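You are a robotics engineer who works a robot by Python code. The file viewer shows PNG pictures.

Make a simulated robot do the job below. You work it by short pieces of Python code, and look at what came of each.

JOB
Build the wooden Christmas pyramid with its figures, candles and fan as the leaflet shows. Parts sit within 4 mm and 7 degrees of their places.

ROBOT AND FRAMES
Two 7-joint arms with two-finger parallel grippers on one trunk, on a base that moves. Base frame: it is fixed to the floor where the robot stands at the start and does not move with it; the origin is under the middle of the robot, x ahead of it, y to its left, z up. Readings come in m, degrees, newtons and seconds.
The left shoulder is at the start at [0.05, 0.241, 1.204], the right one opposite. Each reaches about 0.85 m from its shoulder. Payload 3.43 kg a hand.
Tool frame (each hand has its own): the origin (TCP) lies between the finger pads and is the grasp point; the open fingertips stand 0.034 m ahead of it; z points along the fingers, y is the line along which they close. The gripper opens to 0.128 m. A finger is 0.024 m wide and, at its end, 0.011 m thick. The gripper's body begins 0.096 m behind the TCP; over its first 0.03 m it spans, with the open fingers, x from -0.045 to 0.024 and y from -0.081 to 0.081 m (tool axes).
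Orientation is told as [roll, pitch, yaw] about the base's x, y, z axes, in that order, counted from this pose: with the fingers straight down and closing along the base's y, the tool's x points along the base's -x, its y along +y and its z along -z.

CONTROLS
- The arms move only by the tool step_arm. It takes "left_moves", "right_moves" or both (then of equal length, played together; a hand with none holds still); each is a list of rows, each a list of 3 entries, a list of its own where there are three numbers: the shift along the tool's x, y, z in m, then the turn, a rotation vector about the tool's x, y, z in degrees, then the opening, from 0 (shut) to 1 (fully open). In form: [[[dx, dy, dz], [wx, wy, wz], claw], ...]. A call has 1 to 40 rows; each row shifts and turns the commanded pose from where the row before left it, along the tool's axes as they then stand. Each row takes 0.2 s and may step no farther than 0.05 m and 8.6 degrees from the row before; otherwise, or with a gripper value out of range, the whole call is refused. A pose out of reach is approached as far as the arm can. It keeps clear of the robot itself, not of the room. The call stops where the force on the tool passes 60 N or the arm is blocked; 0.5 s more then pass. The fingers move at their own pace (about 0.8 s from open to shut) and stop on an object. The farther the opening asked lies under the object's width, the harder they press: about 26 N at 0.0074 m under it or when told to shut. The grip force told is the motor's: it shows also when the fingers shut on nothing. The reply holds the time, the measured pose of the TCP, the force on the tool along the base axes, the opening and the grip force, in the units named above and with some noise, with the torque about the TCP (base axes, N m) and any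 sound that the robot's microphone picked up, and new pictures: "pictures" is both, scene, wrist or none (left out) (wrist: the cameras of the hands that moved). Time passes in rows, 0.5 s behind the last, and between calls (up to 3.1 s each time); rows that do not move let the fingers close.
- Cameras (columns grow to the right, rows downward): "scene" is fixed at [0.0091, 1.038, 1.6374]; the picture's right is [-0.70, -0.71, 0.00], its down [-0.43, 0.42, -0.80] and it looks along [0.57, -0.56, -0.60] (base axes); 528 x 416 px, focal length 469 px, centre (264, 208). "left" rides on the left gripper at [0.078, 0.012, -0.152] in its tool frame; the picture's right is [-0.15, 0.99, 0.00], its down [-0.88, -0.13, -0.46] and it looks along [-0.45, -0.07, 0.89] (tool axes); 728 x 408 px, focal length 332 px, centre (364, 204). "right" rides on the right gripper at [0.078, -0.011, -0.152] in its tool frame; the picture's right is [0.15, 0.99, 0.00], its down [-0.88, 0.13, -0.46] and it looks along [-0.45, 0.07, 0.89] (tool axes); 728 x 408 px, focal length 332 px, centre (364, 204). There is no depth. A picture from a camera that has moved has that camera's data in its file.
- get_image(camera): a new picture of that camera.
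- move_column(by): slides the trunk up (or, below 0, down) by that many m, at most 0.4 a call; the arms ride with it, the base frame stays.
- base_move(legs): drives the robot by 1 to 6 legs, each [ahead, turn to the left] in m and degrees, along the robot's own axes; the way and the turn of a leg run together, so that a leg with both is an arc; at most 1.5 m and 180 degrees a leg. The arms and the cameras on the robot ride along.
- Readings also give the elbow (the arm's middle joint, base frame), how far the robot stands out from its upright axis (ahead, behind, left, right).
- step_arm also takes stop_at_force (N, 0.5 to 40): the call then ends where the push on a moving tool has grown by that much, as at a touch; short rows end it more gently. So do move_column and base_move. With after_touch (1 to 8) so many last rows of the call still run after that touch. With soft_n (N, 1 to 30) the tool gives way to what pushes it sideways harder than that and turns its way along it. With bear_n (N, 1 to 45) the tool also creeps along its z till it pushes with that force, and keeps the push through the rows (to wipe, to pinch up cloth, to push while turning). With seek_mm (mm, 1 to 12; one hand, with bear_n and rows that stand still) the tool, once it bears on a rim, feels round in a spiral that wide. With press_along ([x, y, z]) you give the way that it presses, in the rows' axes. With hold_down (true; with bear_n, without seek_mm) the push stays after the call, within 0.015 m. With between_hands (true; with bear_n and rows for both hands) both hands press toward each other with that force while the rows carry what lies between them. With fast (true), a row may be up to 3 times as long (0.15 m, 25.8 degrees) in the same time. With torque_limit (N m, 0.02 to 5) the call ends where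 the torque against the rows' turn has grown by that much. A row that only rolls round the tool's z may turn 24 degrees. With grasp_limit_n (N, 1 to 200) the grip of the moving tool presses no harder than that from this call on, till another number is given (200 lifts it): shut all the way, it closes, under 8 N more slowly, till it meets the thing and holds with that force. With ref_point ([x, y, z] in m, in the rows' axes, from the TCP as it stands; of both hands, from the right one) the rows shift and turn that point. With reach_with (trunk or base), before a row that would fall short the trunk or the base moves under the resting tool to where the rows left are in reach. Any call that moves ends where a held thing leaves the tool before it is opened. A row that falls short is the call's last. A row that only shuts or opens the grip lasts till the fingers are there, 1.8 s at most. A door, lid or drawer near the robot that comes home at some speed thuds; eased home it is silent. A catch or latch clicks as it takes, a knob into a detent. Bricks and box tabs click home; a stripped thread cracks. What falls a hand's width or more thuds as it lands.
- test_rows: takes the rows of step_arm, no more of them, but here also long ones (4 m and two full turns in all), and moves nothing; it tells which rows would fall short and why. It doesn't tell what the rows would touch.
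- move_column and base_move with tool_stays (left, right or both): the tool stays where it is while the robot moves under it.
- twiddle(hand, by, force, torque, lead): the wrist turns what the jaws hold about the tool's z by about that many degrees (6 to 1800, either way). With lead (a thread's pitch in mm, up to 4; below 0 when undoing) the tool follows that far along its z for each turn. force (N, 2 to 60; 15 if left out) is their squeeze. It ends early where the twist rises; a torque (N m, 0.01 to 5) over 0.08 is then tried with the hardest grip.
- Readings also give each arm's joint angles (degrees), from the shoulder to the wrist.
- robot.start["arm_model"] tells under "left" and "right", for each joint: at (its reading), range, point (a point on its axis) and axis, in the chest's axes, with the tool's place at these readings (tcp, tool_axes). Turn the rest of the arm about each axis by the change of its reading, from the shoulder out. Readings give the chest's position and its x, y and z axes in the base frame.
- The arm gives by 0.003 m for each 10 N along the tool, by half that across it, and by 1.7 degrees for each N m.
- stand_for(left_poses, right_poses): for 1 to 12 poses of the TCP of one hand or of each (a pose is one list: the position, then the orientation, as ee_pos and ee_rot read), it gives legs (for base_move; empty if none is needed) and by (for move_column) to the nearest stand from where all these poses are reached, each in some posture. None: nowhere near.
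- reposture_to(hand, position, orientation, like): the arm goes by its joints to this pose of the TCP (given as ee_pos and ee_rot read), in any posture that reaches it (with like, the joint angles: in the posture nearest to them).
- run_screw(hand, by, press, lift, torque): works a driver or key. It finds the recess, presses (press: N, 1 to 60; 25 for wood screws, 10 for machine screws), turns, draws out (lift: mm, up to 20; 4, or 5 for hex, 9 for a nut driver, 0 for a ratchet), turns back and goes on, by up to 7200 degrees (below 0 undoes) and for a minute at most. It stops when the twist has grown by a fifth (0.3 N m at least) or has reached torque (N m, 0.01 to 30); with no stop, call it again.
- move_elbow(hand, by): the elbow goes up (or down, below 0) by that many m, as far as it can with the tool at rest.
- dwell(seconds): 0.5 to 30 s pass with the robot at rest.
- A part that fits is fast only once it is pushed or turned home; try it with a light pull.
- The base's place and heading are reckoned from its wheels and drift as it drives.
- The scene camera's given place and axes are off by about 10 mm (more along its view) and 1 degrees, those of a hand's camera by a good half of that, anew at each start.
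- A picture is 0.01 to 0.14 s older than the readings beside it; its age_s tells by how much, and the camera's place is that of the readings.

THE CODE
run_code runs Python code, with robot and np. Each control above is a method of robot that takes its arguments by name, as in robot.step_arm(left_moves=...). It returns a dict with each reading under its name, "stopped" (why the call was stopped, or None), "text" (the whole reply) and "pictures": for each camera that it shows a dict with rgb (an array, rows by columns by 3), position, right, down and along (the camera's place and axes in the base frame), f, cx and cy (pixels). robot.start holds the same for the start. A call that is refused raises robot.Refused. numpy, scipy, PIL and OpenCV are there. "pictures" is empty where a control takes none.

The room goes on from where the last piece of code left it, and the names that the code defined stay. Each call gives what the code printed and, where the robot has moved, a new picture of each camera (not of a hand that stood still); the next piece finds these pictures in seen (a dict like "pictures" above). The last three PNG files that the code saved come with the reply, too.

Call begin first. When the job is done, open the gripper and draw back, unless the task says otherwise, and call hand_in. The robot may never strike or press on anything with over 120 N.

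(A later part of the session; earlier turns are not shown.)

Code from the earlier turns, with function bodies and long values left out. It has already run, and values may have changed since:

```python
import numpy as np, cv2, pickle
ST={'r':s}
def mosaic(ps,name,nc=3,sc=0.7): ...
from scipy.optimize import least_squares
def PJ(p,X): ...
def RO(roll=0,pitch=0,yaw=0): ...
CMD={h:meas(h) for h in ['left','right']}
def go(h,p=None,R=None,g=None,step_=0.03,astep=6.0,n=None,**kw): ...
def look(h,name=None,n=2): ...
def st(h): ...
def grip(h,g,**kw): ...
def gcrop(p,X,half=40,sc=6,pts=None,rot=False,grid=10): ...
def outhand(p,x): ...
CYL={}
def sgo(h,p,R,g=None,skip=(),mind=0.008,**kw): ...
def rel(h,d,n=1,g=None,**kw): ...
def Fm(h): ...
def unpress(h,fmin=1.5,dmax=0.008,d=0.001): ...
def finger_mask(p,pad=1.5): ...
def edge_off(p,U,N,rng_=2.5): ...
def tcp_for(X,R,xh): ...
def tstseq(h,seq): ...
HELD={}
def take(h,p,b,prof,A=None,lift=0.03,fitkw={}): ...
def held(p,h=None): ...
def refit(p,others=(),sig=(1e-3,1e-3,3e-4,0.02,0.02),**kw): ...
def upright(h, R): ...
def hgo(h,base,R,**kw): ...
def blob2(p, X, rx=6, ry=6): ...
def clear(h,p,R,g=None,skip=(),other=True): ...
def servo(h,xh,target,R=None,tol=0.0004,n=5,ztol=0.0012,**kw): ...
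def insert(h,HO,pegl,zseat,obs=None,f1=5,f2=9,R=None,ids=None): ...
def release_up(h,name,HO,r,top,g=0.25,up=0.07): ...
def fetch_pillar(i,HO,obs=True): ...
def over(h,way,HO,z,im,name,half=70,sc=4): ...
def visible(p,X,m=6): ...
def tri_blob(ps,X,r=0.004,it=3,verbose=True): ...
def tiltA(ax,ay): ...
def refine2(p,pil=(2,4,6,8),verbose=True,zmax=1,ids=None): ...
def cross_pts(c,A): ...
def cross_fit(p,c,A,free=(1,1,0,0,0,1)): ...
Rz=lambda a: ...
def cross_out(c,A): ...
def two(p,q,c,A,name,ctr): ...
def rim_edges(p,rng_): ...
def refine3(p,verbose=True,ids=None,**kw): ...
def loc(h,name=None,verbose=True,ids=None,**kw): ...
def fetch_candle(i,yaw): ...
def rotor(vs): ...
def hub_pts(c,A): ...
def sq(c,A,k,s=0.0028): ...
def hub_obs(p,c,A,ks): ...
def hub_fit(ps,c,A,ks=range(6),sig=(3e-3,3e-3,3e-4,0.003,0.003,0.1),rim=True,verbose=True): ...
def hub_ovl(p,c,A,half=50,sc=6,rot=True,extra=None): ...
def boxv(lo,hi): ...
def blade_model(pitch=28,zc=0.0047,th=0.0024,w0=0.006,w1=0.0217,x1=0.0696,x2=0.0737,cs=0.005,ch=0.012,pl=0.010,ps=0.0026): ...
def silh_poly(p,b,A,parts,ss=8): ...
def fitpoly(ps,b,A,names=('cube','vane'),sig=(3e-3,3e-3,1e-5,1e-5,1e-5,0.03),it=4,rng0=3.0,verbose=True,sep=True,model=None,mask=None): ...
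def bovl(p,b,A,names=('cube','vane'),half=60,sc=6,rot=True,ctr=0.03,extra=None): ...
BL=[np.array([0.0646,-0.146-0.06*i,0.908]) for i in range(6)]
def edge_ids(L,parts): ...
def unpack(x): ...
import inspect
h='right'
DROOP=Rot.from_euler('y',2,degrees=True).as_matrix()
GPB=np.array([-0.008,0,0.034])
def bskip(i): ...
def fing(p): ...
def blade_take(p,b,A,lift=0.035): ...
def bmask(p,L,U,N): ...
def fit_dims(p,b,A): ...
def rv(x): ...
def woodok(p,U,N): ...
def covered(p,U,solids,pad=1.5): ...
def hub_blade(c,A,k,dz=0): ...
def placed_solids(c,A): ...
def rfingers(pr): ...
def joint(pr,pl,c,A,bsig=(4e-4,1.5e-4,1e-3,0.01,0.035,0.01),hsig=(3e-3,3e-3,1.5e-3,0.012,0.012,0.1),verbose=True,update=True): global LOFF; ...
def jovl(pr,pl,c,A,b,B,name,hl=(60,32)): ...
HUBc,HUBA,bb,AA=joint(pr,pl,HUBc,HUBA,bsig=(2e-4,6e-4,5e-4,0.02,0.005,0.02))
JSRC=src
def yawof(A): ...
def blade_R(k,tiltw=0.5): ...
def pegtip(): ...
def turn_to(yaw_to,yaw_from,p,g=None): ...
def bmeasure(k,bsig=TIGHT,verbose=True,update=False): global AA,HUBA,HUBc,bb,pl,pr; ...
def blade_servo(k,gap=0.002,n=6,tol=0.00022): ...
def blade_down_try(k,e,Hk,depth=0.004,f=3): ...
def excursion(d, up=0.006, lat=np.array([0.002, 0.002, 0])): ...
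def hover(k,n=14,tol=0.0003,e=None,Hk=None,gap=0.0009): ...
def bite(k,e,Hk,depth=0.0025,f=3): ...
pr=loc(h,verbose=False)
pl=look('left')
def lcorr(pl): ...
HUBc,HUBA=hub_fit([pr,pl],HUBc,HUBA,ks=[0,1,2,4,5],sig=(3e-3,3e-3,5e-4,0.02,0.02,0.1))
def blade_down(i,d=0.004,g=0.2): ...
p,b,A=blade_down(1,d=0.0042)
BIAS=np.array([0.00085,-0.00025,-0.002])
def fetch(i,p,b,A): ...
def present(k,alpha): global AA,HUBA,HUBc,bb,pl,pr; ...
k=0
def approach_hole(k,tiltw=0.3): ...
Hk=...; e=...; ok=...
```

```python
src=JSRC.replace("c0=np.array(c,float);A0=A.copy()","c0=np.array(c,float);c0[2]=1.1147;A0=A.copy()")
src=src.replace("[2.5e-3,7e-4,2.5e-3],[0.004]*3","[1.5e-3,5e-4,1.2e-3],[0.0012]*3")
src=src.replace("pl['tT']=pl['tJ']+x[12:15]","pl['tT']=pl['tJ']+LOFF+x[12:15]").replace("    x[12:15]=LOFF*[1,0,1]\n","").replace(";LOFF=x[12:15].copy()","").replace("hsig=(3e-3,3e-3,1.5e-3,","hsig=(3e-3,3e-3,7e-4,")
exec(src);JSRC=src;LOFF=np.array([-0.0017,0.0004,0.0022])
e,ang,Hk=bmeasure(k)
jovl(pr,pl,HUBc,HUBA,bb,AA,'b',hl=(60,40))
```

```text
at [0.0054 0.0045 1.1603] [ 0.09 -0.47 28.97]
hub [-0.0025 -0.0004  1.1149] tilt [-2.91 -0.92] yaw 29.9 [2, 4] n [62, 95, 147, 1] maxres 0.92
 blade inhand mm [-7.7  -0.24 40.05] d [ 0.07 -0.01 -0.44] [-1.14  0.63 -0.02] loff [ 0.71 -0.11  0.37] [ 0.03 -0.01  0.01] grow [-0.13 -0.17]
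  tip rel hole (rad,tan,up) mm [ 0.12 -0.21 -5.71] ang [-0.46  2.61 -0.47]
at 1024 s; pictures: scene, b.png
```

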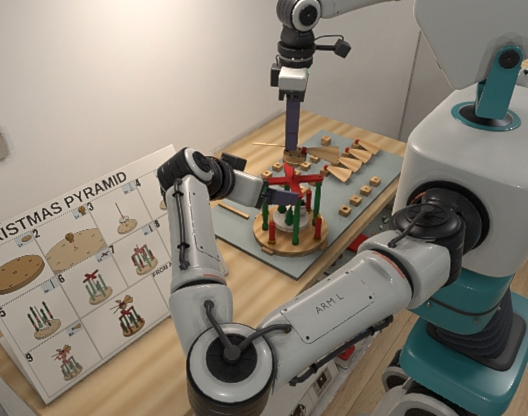

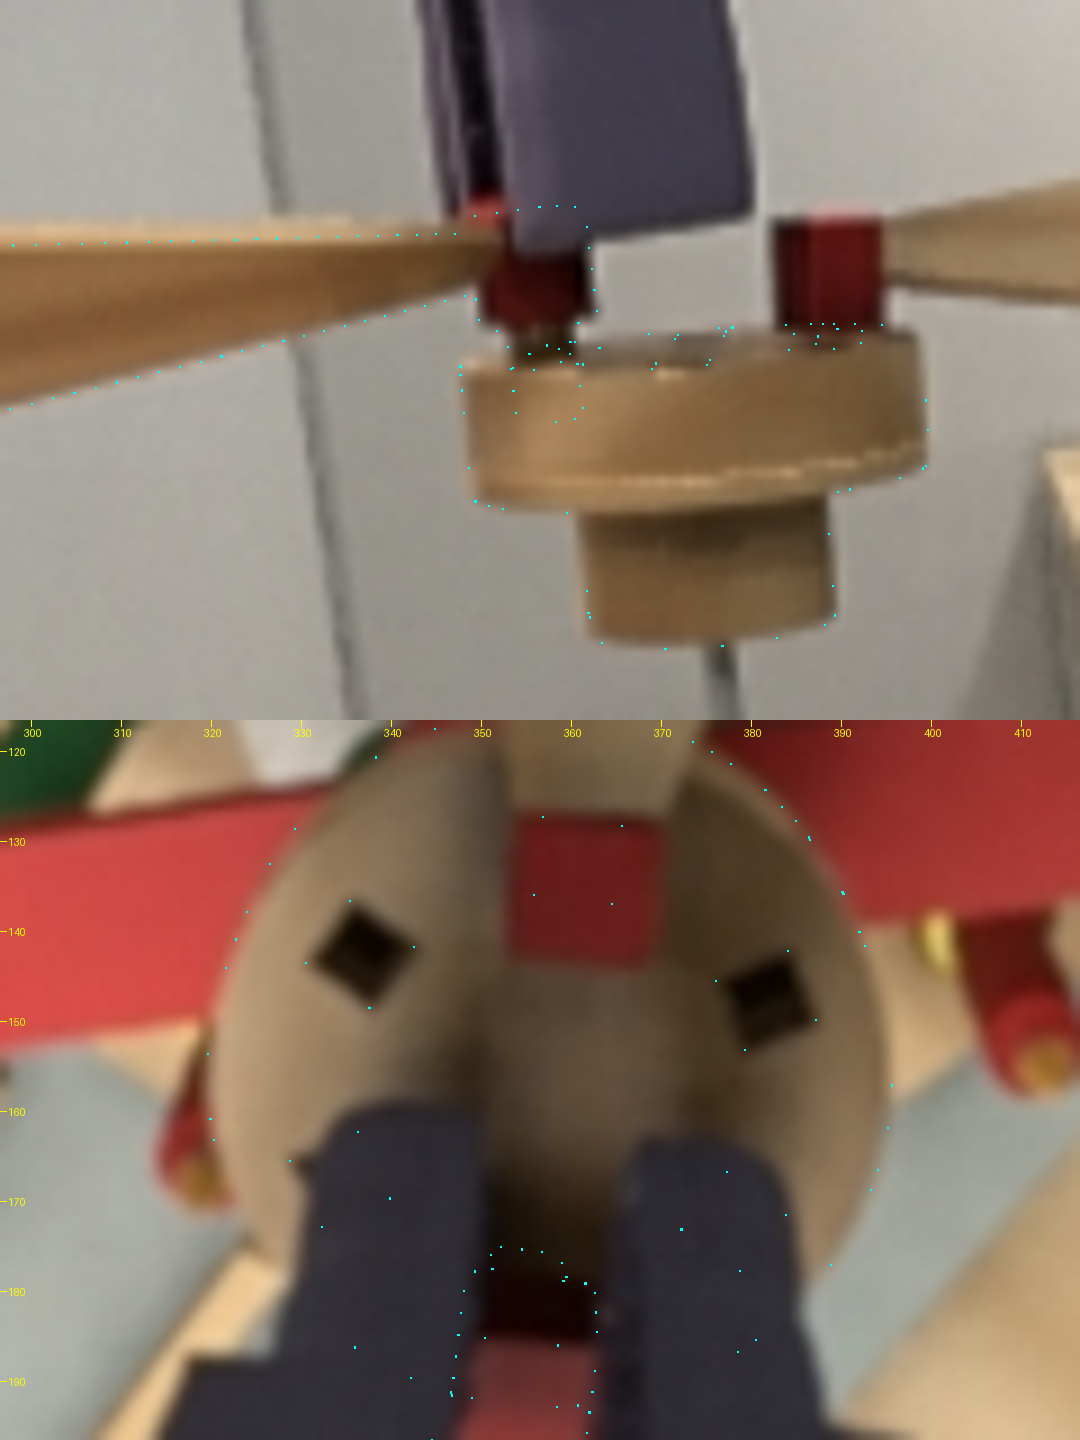

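```python
rel(h,[0.002,0.001,-0.002],3,stop_at_force=4)
r=rel(h,[0.0005,0,-0.0035],4,stop_at_force=3.5);print(Fm(h).round(1))
e,ang,Hk=bmeasure(k)
jovl(pr,pl,HUBc,HUBA,bb,AA,'c',hl=(60,40))
```

```text
[0.4 0.6 1.8]
 at [0.0079 0.0046 1.1548] [ 0.11 -0.5  29.05]
hub [-0.0001 -0.      1.1149] tilt [0.61 0.84] yaw 29.63 [2, 4] n [58, 98, 115, 0] maxres 1.14
 blade inhand mm [-7.73 -0.24 39.84] d [ 0.09 -0.01 -0.24] [-1.06  0.58 -0.03] loff [ 0.65 -0.07  0.44] [ 0.04 -0.01  0.01] grow [-0.12 -0.17]
  tip rel hole (rad,tan,up) mm [ 0.5  -0.31 -9.86] ang [-0.56 -1.39 -0.19]
at 1028 s; pictures: scene, right, c.png
```

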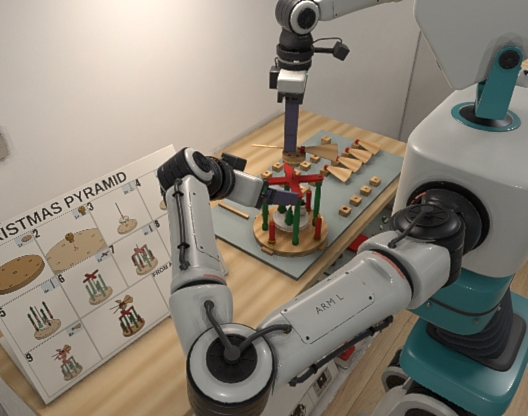

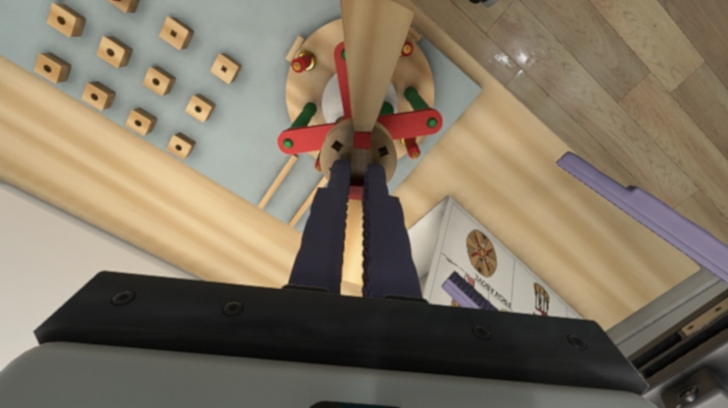

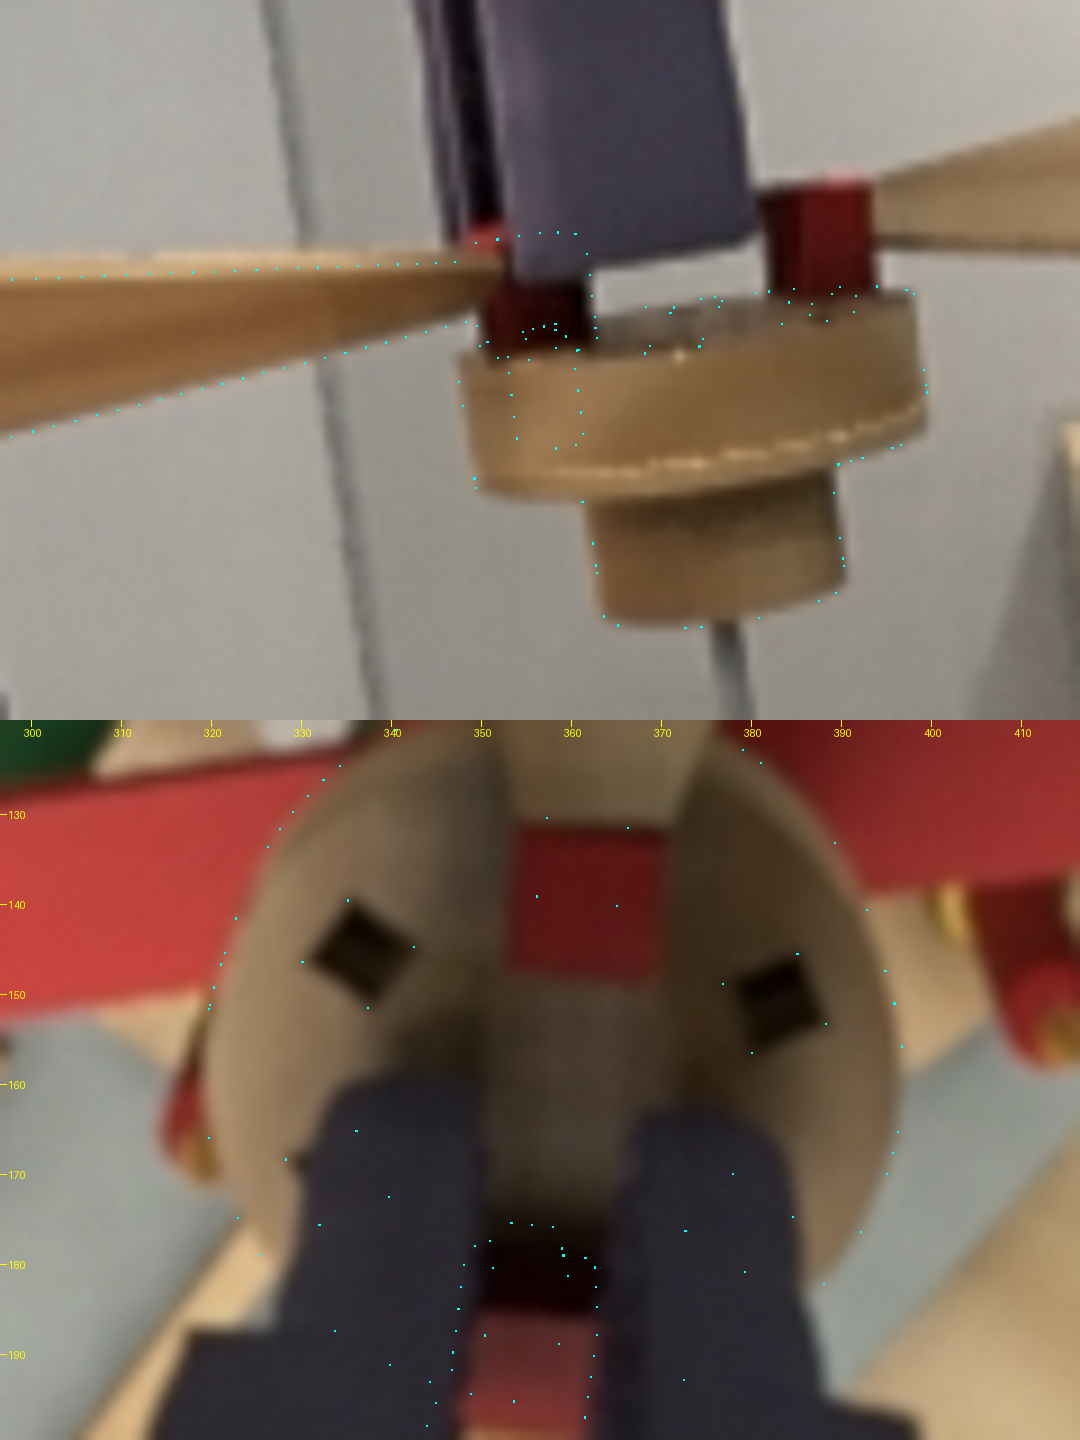

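```python
unpress(h);grip(h,0.125);rel(h,[0,0,0.012],4);grip(h,0.3);rel(h,[0,0,0.035],3)
INHUB=[3,0]
pr=loc(h,verbose=False);pl=look('left');PH=pr
mosaic([gcrop(pl,HUBc,(110,40),5,rot=True),gcrop(pr,HUBc,(110,40),5)],'a',nc=1,sc=1)
turn_to(180,29,[0.02,-0.03,1.205])
p,b,A=blade_down(2,d=0.004);st(h)
mosaic([bovl(p,b,A,half=50,sc=6,rot=False,ctr=0.01,extra=fing(p))],'b',nc=1,sc=1)
```

```text
unpressed [ 0.4 -0.4  0. ]
 at [0.0082 0.0045 1.2006] [ 0.2  -0.49 29.03]
refine3 n 0 45 dt [-0.11 -1.01 -1.16] dR [-0.02 -0.01  0.01] res - 0.04
 at [ 0.0685 -0.2665  1.0002] [   0.3     2.12 -179.98]
blade [ 0.0644 -0.2665  0.908 ] rpy [ -0.02   2.   179.45] n [161] med 0.11 grow [0.04]
refine3 n 0 27 dt [-0.46 -0.94 -0.23] dR [-0.01 -0.    0.02] res - 0.07
 at [ 0.0719 -0.2661  0.9619] [   0.1     2.49 -179.98]
blade [ 0.0645 -0.2663  0.908 ] rpy [ -0.03   2.   179.25] n [157] med 0.11 grow [0.01]
refine3 n 0 25 dt [ 0.14 -1.47 -1.84] dR [-0.02 -0.    0.  ] res - 0.05
 at [ 0.0723 -0.2663  0.9529] [ -0.4    2.17 179.48]
blade [ 0.0648 -0.2662  0.908 ] rpy [ -0.02   2.   179.46] n [142] med 0.09 grow [0.04]
  err in hand [-0.89  0.25  2.61]
refine3 n 0 24 dt [-0.01 -1.77 -0.88] dR [-0.02 -0.01  0.01] res - 0.06
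 at [ 0.0711 -0.2667  0.9517] [ -0.36   2.14 179.49]
blade [ 0.0645 -0.2669  0.908 ] rpy [ -0.03   2.   179.28] n [147] med 0.1 grow [0.02]
  err in hand [0.06 0.46 1.43]
refine3 n 0 23 dt [-0.05 -1.05 -0.7 ] dR [-0.02 -0.    0.01] res - 0.07
 at [ 0.0712 -0.2665  0.9497] [ -0.41   2.14 179.49]
blade [ 0.0649 -0.2665  0.908 ] rpy [ -0.02   2.   179.46] n [140] med 0.09 grow [0.05]
  err in hand [ 0.42  0.34 -0.54]
right T [ 0.0718 -0.2656  0.9509] rpy [ -0.4   2.1 179.4] F [ 0.1 -0.2 -0.4] M [-0.01 -0.02 -0.02] open 0.0259 gf 0.1
at 1050 s; pictures: scene, right, a.png, b.png
```

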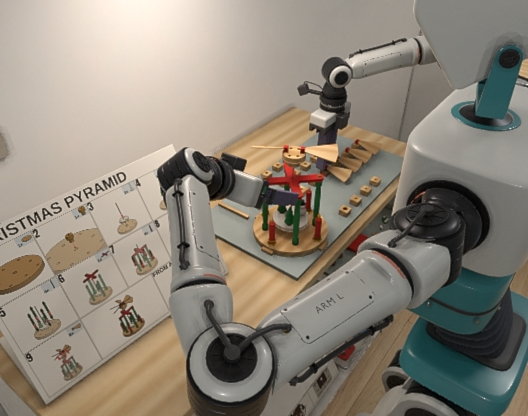

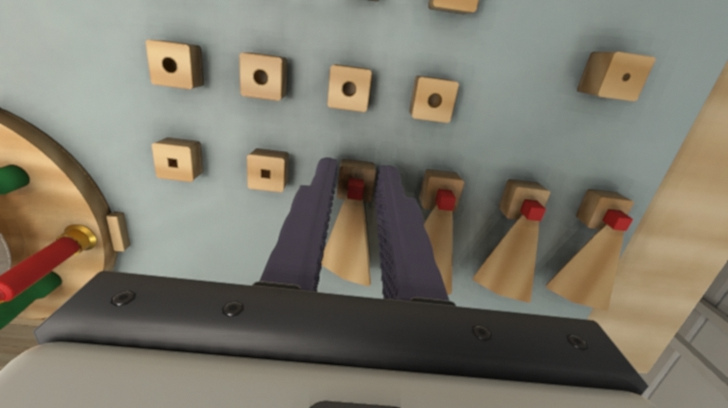

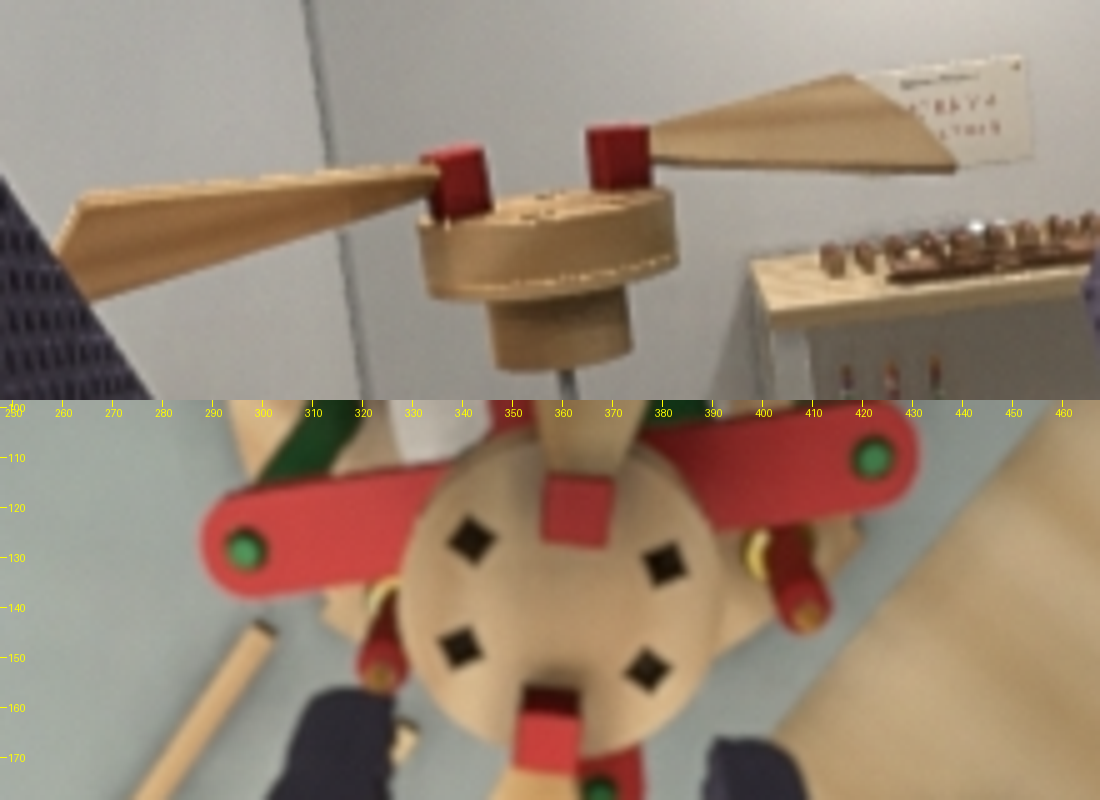

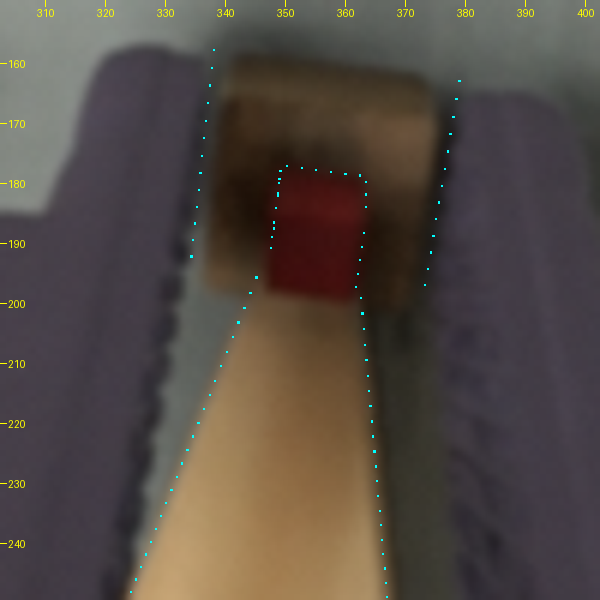

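```python
def edge_scalar(img,U,N,rg):
    ts=np.arange(-rg-0.5,rg+0.51,0.25);Q=(U[:,None,:]+ts[None,:,None]*N[:,None,:]).astype(np.float32)
    V=cv2.remap(img,Q[...,0],Q[...,1],cv2.INTER_CUBIC);G=V[:,4:]-V[:,:-4];tt=ts[2:-2];j=G.argmax(1);i=np.arange(len(U))
    ok=(j>0)&(j<len(tt)-1);jj=np.clip(j,1,len(tt)-2);a,b,c=G[i,jj-1],G[i,jj],G[i,jj+1]
    return tt[jj]+0.125*(a-c)/(a-2*b+c-1e-9),ok,G[i,j]
def shiftfit(img,U,N,gmin,keep=None):
    d=np.zeros(2);g=0
    for it in range(4):
        off,ok,G=edge_scalar(img,U+d+g*N,N,3.0 if it==0 else 1.5);ok&=G>gmin
        if keep is not None: ok&=keep
        if ok.sum()<8: return None
        f=least_squares(lambda x:np.r_[(N[ok]@x[:2]+x[2]-off[ok])/0.2,(g+x[2])/0.3,(d+x[:2])/6],np.zeros(3),loss='cauchy');d=d+f.x[:2];g+=f.x[2]
    if np.linalg.eigvalsh(N[ok].T@N[ok])[0]<3: return None
    return d,g,np.median(np.abs(f.fun[:-3]))*0.2
def hub_obs(p,c,A,ks):
    obs=[]
    if p['hand']!='right': return obs
    if 'gray' not in p: p['gray']=np.sqrt(p['rgb'].astype(np.float32).mean(2))
    fm=finger_mask(p,0.5)
    for k in ks:
        Q=PJ(p,sq(c,A,k,0.0029));m=Q.mean(0);U=[];N=[]
        for i in range(4):
            a,b=Q[i],Q[(i+1)%4];n=np.array([b[1]-a[1],a[0]-b[0]]);n/=np.linalg.norm(n);n*=np.sign(n@((a+b)/2-m))
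            for t in np.linspace(0.25,0.75,5): U.append(a+(b-a)*t);N.append(n)
        U=np.array(U);N=np.array(N);ui=np.round(U+N).astype(int).clip([0,0],[727,407]);keep=~fm[ui[:,1],ui[:,0]]
        if keep.sum()<17: continue
        r=shiftfit(p['gray'],U,N,0.35,keep)
        if r is None or abs(r[1])>0.6 or r[2]>0.25: continue
        obs.append((p,k,PJ(p,hub_pts(c,A)[k])+r[0]))
    return obs
for p_ in (PH,):
    for _,k_,u in hub_obs(p_,HUBc,HUBA,[1,2,4,5]): print(k_,u-PJ(p_,hub_pts(HUBc,HUBA)[k_]))
print(hub_fit([PH],HUBc,HUBA,ks=[1,2,4,5],rim=False,sig=(3e-3,3e-3,2e-3,0.003,0.003,0.1)))
p2=fetch(2,p,b,A)
k=4;present(k,-90)
jovl(pr,pl,HUBc,HUBA,bb,AA,'c',hl=(70,45));print(ST['r']['right_joint angles'])
```

```text
1 [0.9396 0.2154]
hub [-0.0003  0.0007  1.115 ] tilt [0.6  0.85] yaw 29.89 [('r', 1)] [] 0.0
(array([-0.0003,  0.0007,  1.115 ]), array([[ 0.8668, -0.4985,  0.0105],
       [ 0.4983,  0.8669,  0.0148],
       [-0.0165, -0.0076,  0.9998]]))
right T [ 0.0718 -0.2655  0.951 ] rpy [ -0.3   2.1 178.9] F [ 0.7 -0.4 -0.5] M [-0.01 -0.01  0.02] open 0.009 gf 25.6
force [-0.1  0.5  0.5]
force [-0.2  0.8  0.2]
right T [ 0.0702 -0.2656  0.9852] rpy [ -0.5   2.2 178.9] F [-0.2 -0.6 -0.8] M [-0.02 -0.04  0.05] open 0.0089 gf 25.9
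 at [ 0.0705 -0.2665  0.984 ] [ -0.41   2.07 178.94]
inhand [-0.007  -0.0003  0.0395]
 at [-0.0002 -0.01    1.1922] [ -0.41  -0.14 -89.58]
hub [-0.001   0.0009  1.1149] tilt [-0.04 -0.25] yaw 29.31 [1, 2, 4, 5] n [56, 93, 68, 3] maxres 0.18
 blade inhand mm [-7.36  0.25 39.54] d [ 0.33  0.5  -0.09] [0.13 0.54 0.05] loff [0.43 0.74 0.59] [-0.   -0.01 -0.  ] grow [0.02 0.01]
[140.6, 4.3, -115.4, 80.2, 143.3, -85.3, 150.9]
at 1071 s; pictures: scene, right, c.png
```

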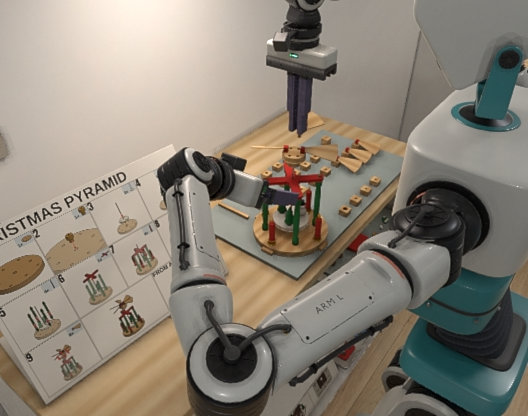

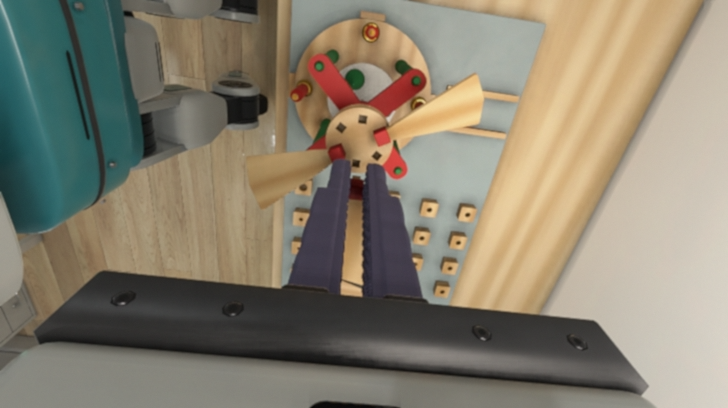

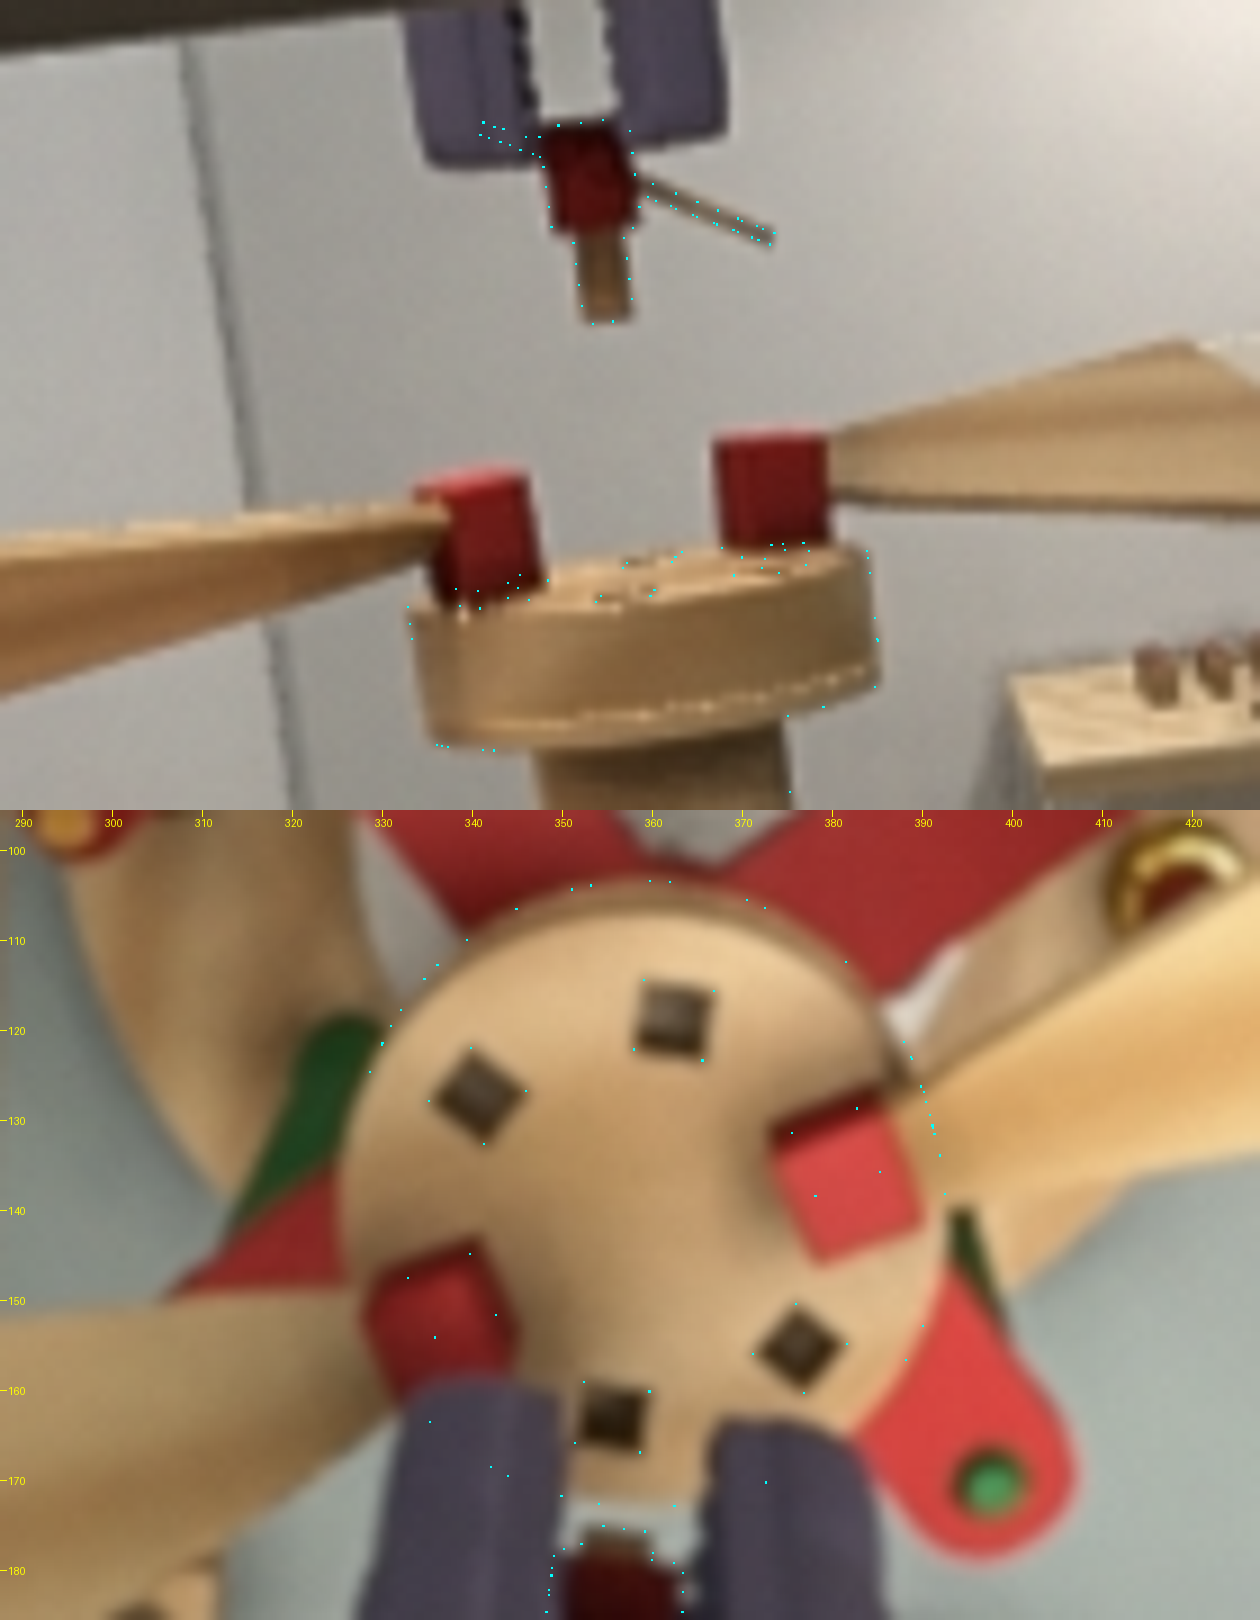

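```python
src=JSRC.replace("(((PJ(p,b2+L@B2.T)-U)*N)","(((PJ(p,b2+LB*j+L@B2.T)-U)*N)");LB=np.array([0.00025,0,0]);exec(src);JSRC=src
HELD[h]['b'][1]=-0.00005
HUBc,HUBA,bb,AA=joint(pr,pl,HUBc,HUBA,bsig=(3e-4,1e-4,7e-4,0.004,0.01,0.004))
c_=HUBc;A_=HUBA
p_=PH
for k_ in [1,2,4,5]:
    Q=PJ(p_,sq(c_,A_,k_,0.0029));m=Q.mean(0);U=[];N=[]
    for i in range(4):
        a,b=Q[i],Q[(i+1)%4];n=np.array([b[1]-a[1],a[0]-b[0]]);n/=np.linalg.norm(n);n*=np.sign(n@((a+b)/2-m))
        for t in np.linspace(0.25,0.75,5): U.append(a+(b-a)*t);N.append(n)
    print(k_,shiftfit(p_['gray'],np.array(U),np.array(N),0.35))
```

```text
hub [-0.001   0.0009  1.1148] tilt [-0.11 -0.25] yaw 29.29 [1, 2, 4, 5] n [58, 96, 65, 4] maxres 0.21
 blade inhand mm [-7.51  0.01 39.62] d [ 0.15  0.05 -0.08] [0.05 0.01 0.02] loff [0.43 0.61 0.51] [-0.   -0.01 -0.  ] grow [0.04 0.02]
1 (array([-0.6642,  0.1819]), np.float64(-0.6135467684724027), np.float64(0.10224296721169074))
2 (array([-0.5417,  0.3976]), np.float64(-0.7069315888082476), np.float64(0.09722101062819513))
4 (array([-0.5478,  0.6415]), np.float64(-0.6463228083701721), np.float64(0.06025813667676777))
5 (array([-0.4448,  0.4679]), np.float64(-0.6706019900083543), np.float64(0.059620937971108415))
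at 1071 s; pictures: none, as the robot has not moved
```

```python
s_=inspect.getsource(hub_obs).replace("abs(r[1])>0.6","not(-1.1<r[1]<0.4)");exec(s_)
def hover(k,n=16,tol=0.0003,e=None,Hk=None,gap=0.001):
    down=False
    for i in range(n):
        if e is None or i>0: e,ang,Hk=bmeasure(k,verbose=False)
        lat=max(abs(e[0]),abs(e[1]))
        if e[2]<-0.0008 or (down and lat<tol and e[2]<0.0019): return True,e,Hk
        if i==n-1: break
        d=-e*np.where(np.abs(e)<0.0015,0.5,0.9)
        if lat<0.00015: d[:2]=0
        if e[2]>0.0019: d[2]=gap-e[2];down=True
        else: d[2]=0.0028-e[2];down=False
        rel(h,Hk@d,2)
    return False,e,Hk
e,ang,Hk=approach_hole(k)
ok,e,Hk=hover(k,e=e,Hk=Hk)
if ok: ok,e,Hk=bite(k,e,Hk)
print(ok)
jovl(pr,pl,HUBc,HUBA,bb,AA,'a',hl=(60,40))
```

```text
at [-0.0014 -0.0083  1.1712] [ -0.02  -0.46 -91.15]
hub [-0.0012  0.001   1.1153] tilt [-0.23  0.53] yaw 29.45 [1, 2] n [61, 98, 45, 2] maxres 0.13
 blade inhand mm [-7.5   0.05 39.85] d [-0.    0.04 -0.22] [0.01 0.09 0.02] loff [0.26 0.4  0.85] [-0.01 -0.   -0.  ] grow [ 0.06 -0.04]
  tip rel hole (rad,tan,up) mm [ 0.12 -0.09  5.76] ang [ 0.33  0.56 -0.53]
 at [-0.0021 -0.0076  1.1662] [ -0.04  -0.43 -91.15]
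  tip rel hole (rad,tan,up) mm [-0.73 -0.91  1.  ] ang [ 0.3   0.68 -0.6 ]
 at [-0.0011 -0.0078  1.1678] [ -0.05  -0.45 -91.16]
  tip rel hole (rad,tan,up) mm [-0.47  0.05  2.64] ang [ 0.3   0.74 -0.67]
 at [-0.0006 -0.0085  1.1662] [ -0.04  -0.44 -91.18]
  tip rel hole (rad,tan,up) mm [0.22 0.67 1.21] ang [ 0.36  0.75 -0.6 ]
 at [-0.0008 -0.0081  1.1673] [ -0.07  -0.41 -91.2 ]
  tip rel hole (rad,tan,up) mm [-0.25  0.2   2.39] ang [ 0.26  0.69 -0.58]
 at [-0.0019 -0.0085  1.1667] [ -0.03  -0.43 -91.17]
  tip rel hole (rad,tan,up) mm [ 0.14 -0.67  1.09] ang [ 0.33  0.75 -0.52]
 at [-0.001  -0.0082  1.1676] [ -0.06  -0.39 -91.11]
  tip rel hole (rad,tan,up) mm [-0.4   0.09  3.09] ang [ 0.28  0.69 -0.78]
 at [-0.001  -0.0078  1.1665] [ -0.06  -0.44 -91.15]
  tip rel hole (rad,tan,up) mm [-0.53  0.09  1.51] ang [ 0.21  0.66 -0.57]
 at [-0.001  -0.0079  1.1676] [ -0.04  -0.42 -91.18]
  tip rel hole (rad,tan,up) mm [-0.46  0.11  2.43] ang [ 0.26  0.69 -0.72]
 at [-0.0011 -0.009   1.1669] [ -0.06  -0.42 -91.16]
  tip rel hole (rad,tan,up) mm [0.66 0.06 1.54] ang [ 0.23  0.78 -0.52]
 at [-0.0005 -0.0085  1.1675] [ -0.03  -0.4  -91.15]
  tip rel hole (rad,tan,up) mm [-0.    0.74  2.5 ] ang [ 0.3   0.85 -0.79]
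 at [-0.0008 -0.0075  1.1655] [ -0.08  -0.46 -91.16]
  tip rel hole (rad,tan,up) mm [-0.69  0.19  0.42] ang [ 0.25  0.63 -0.6 ]
 at [-0.002  -0.0084  1.1686] [  0.    -0.42 -91.15]
  tip rel hole (rad,tan,up) mm [ 0.03 -0.55  3.14] ang [ 0.35  0.65 -0.59]
 at [-0.0012 -0.0092  1.1662] [ -0.06  -0.41 -91.12]
  tip rel hole (rad,tan,up) mm [0.75 0.02 1.36] ang [ 0.29  0.74 -0.46]
 at [-0.0017 -0.0087  1.1676] [  0.    -0.45 -91.16]
  tip rel hole (rad,tan,up) mm [ 0.45 -0.33  2.93] ang [ 0.29  0.72 -0.69]
 at [-0.0018 -0.0085  1.1663] [  0.01  -0.47 -91.13]
  tip rel hole (rad,tan,up) mm [ 0.32 -0.31  1.04] ang [ 0.34  0.82 -0.51]
False
at 1099 s; pictures: scene, right, a.png
```

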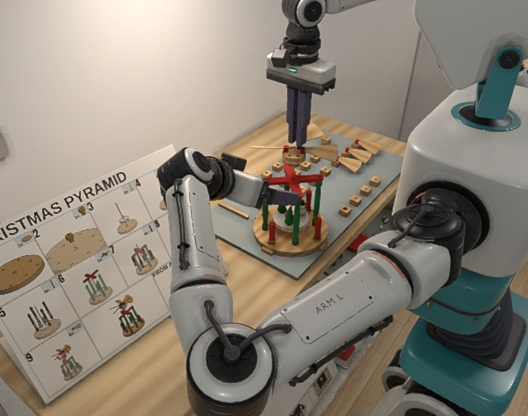

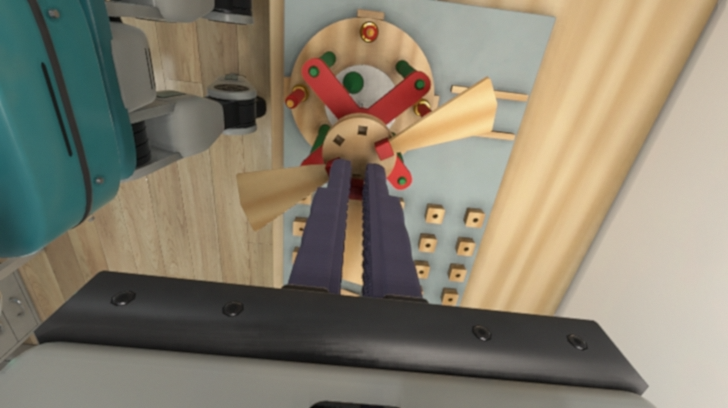

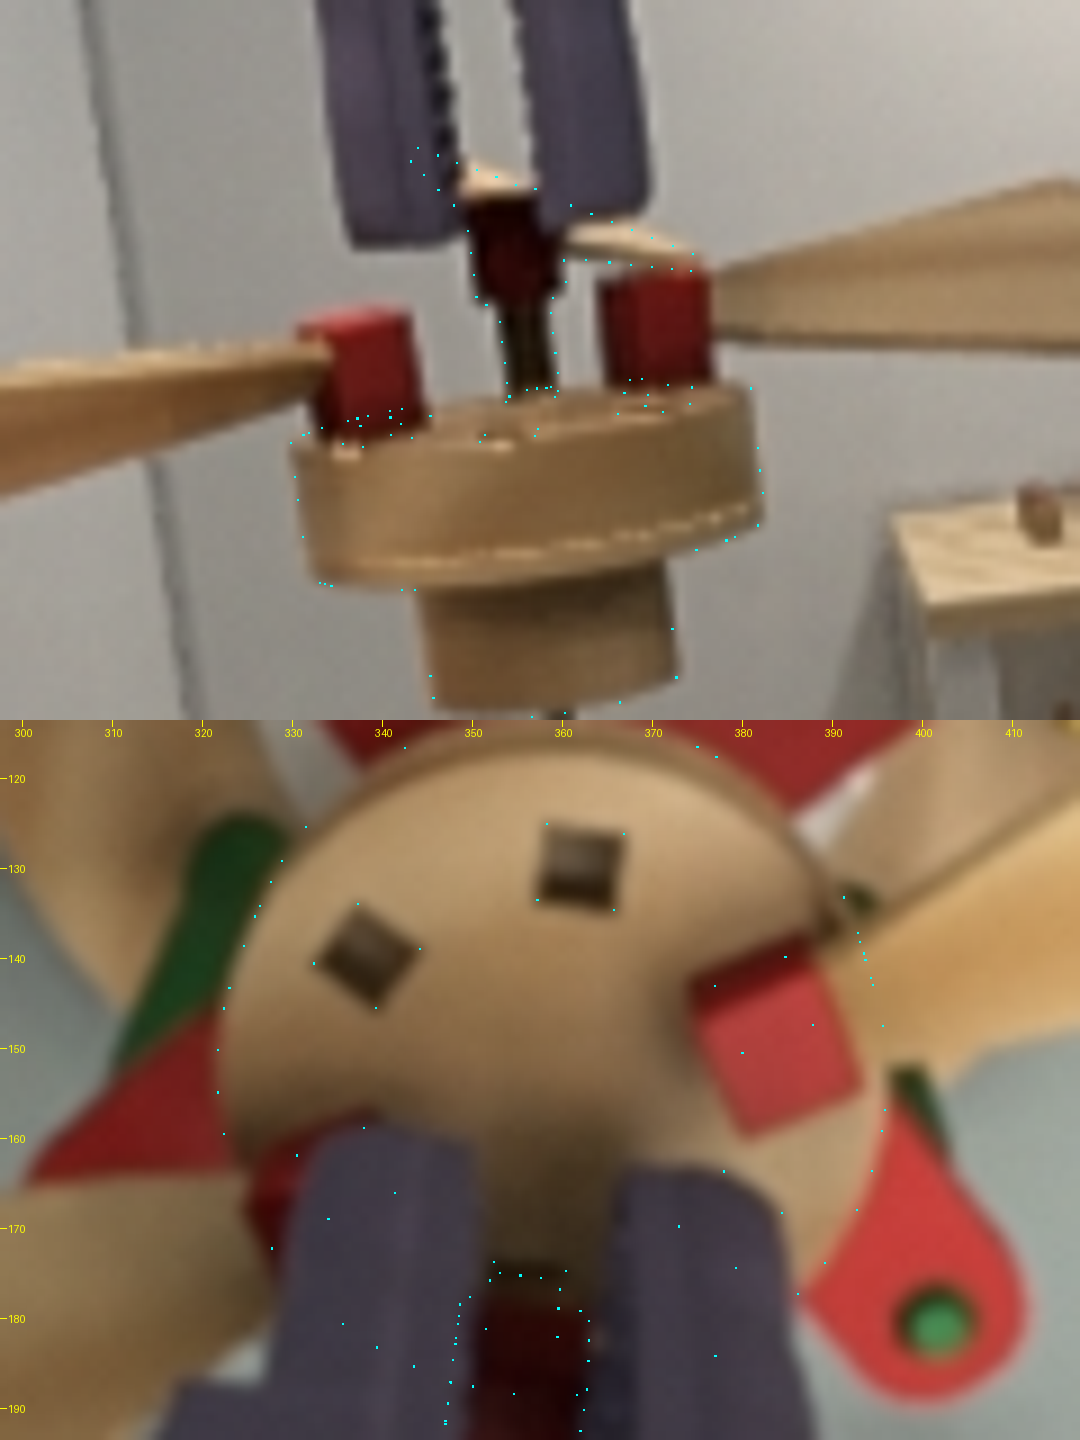

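```python
ok,e,Hk=bite(k,e,Hk)
print(ok)
jovl(pr,pl,HUBc,HUBA,bb,AA,'b',hl=(60,40))
```

```text
F [-0.3 -0.8 -0.4]
 at [-0.0015 -0.0084  1.1617] [ -0.05  -0.44 -91.17]
  tip rel hole (rad,tan,up) mm [ 0.03 -0.37 -3.05] ang [ 0.13  0.79 -0.67]
True
at 1101 s; pictures: scene, right, b.png
```

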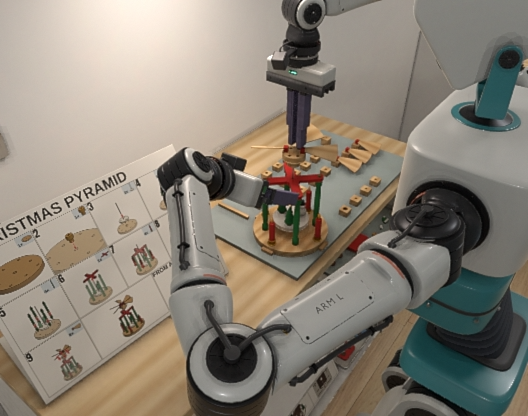

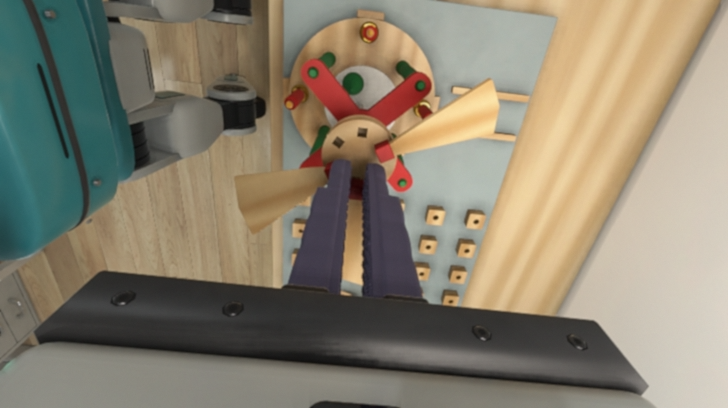

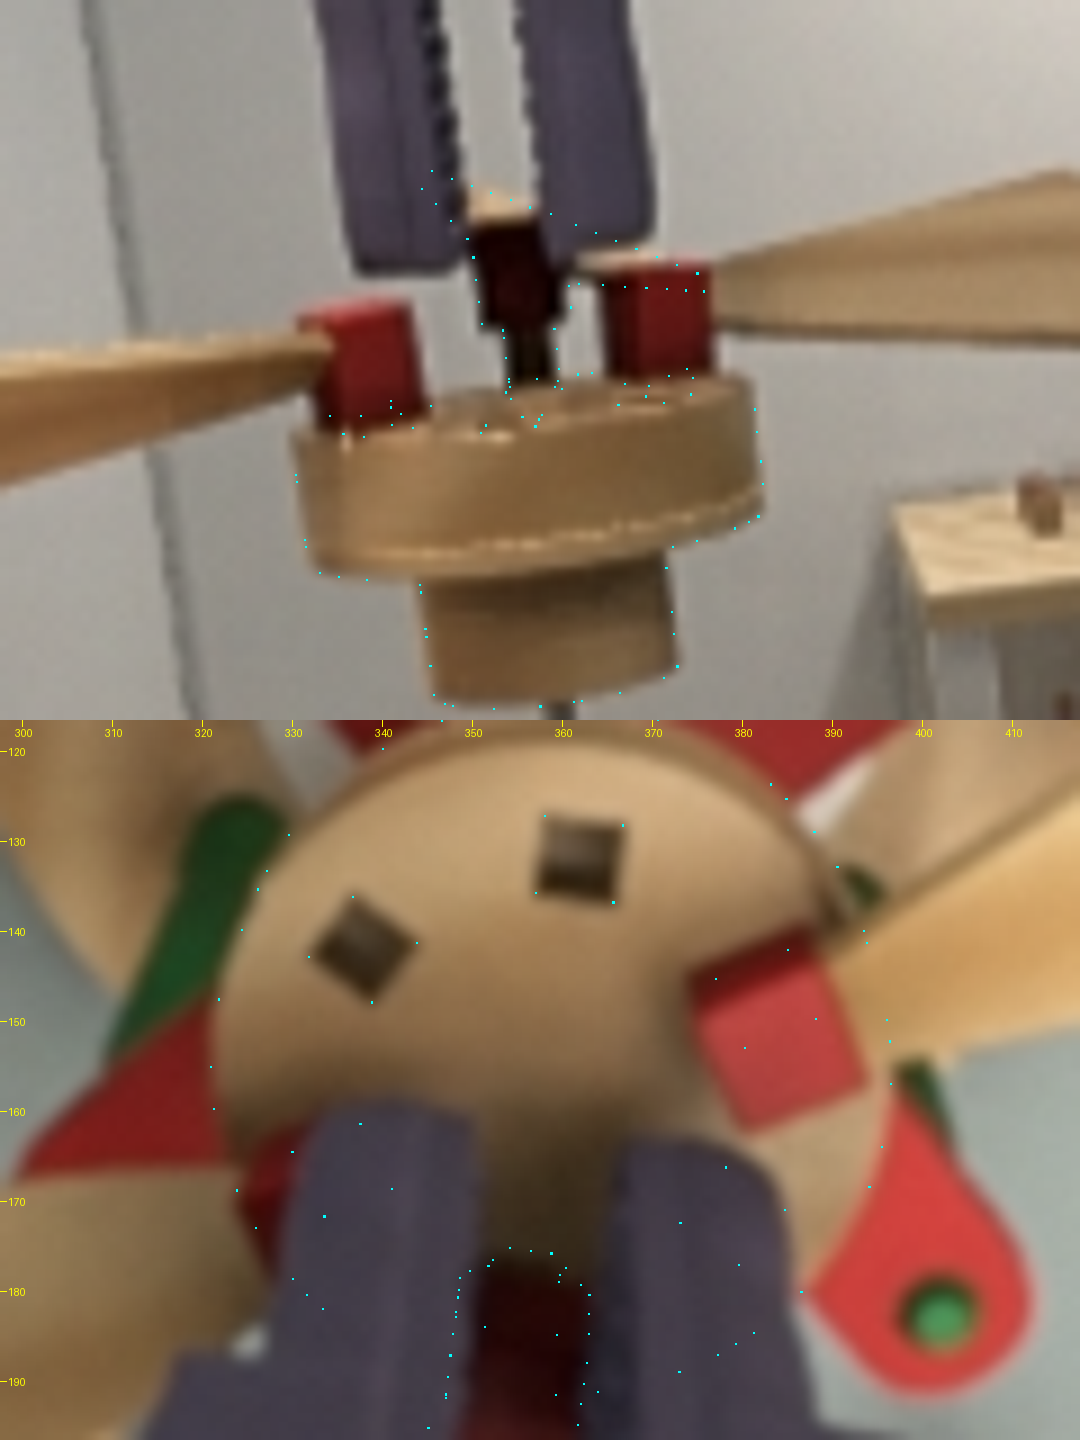

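```python
rel(h,[0,0,-0.0023],3,stop_at_force=3);print(Fm(h).round(1))
e,ang,Hk=bmeasure(k,verbose=False)
v1=gcrop(pl,HUBc+[0,0,0.008],(60,28),9,rot=True)
if e[2]<-0.0044:
    grip(h,0.11);pl=look('left');v2=gcrop(pl,HUBc+[0,0,0.008],(60,28),9,rot=True);pr=look(h);st(h)
    mosaic([v1,v2,gcrop(pr,HUBc+Hk[:,0]*0.01,(60,28),9)],'c',nc=1,sc=1)
else: mosaic([v1],'c',nc=1,sc=1)
```

```text
[ 0.1 -0.1  0.9]
 at [-0.0002 -0.0082  1.1597] [ -0.06  -0.46 -91.18]
  tip rel hole (rad,tan,up) mm [-0.04 -0.27 -5.02] ang [-1.36 -0.89 -0.86]
right T [ 0.0001 -0.007   1.1599] rpy [  0.   -0.4 -91.2] F [ 0.1 -0.9 -0.1] M [-0.01  0.02  0.  ] open 0.0138 gf 0.1
at 1106 s; pictures: scene, right, c.png
```

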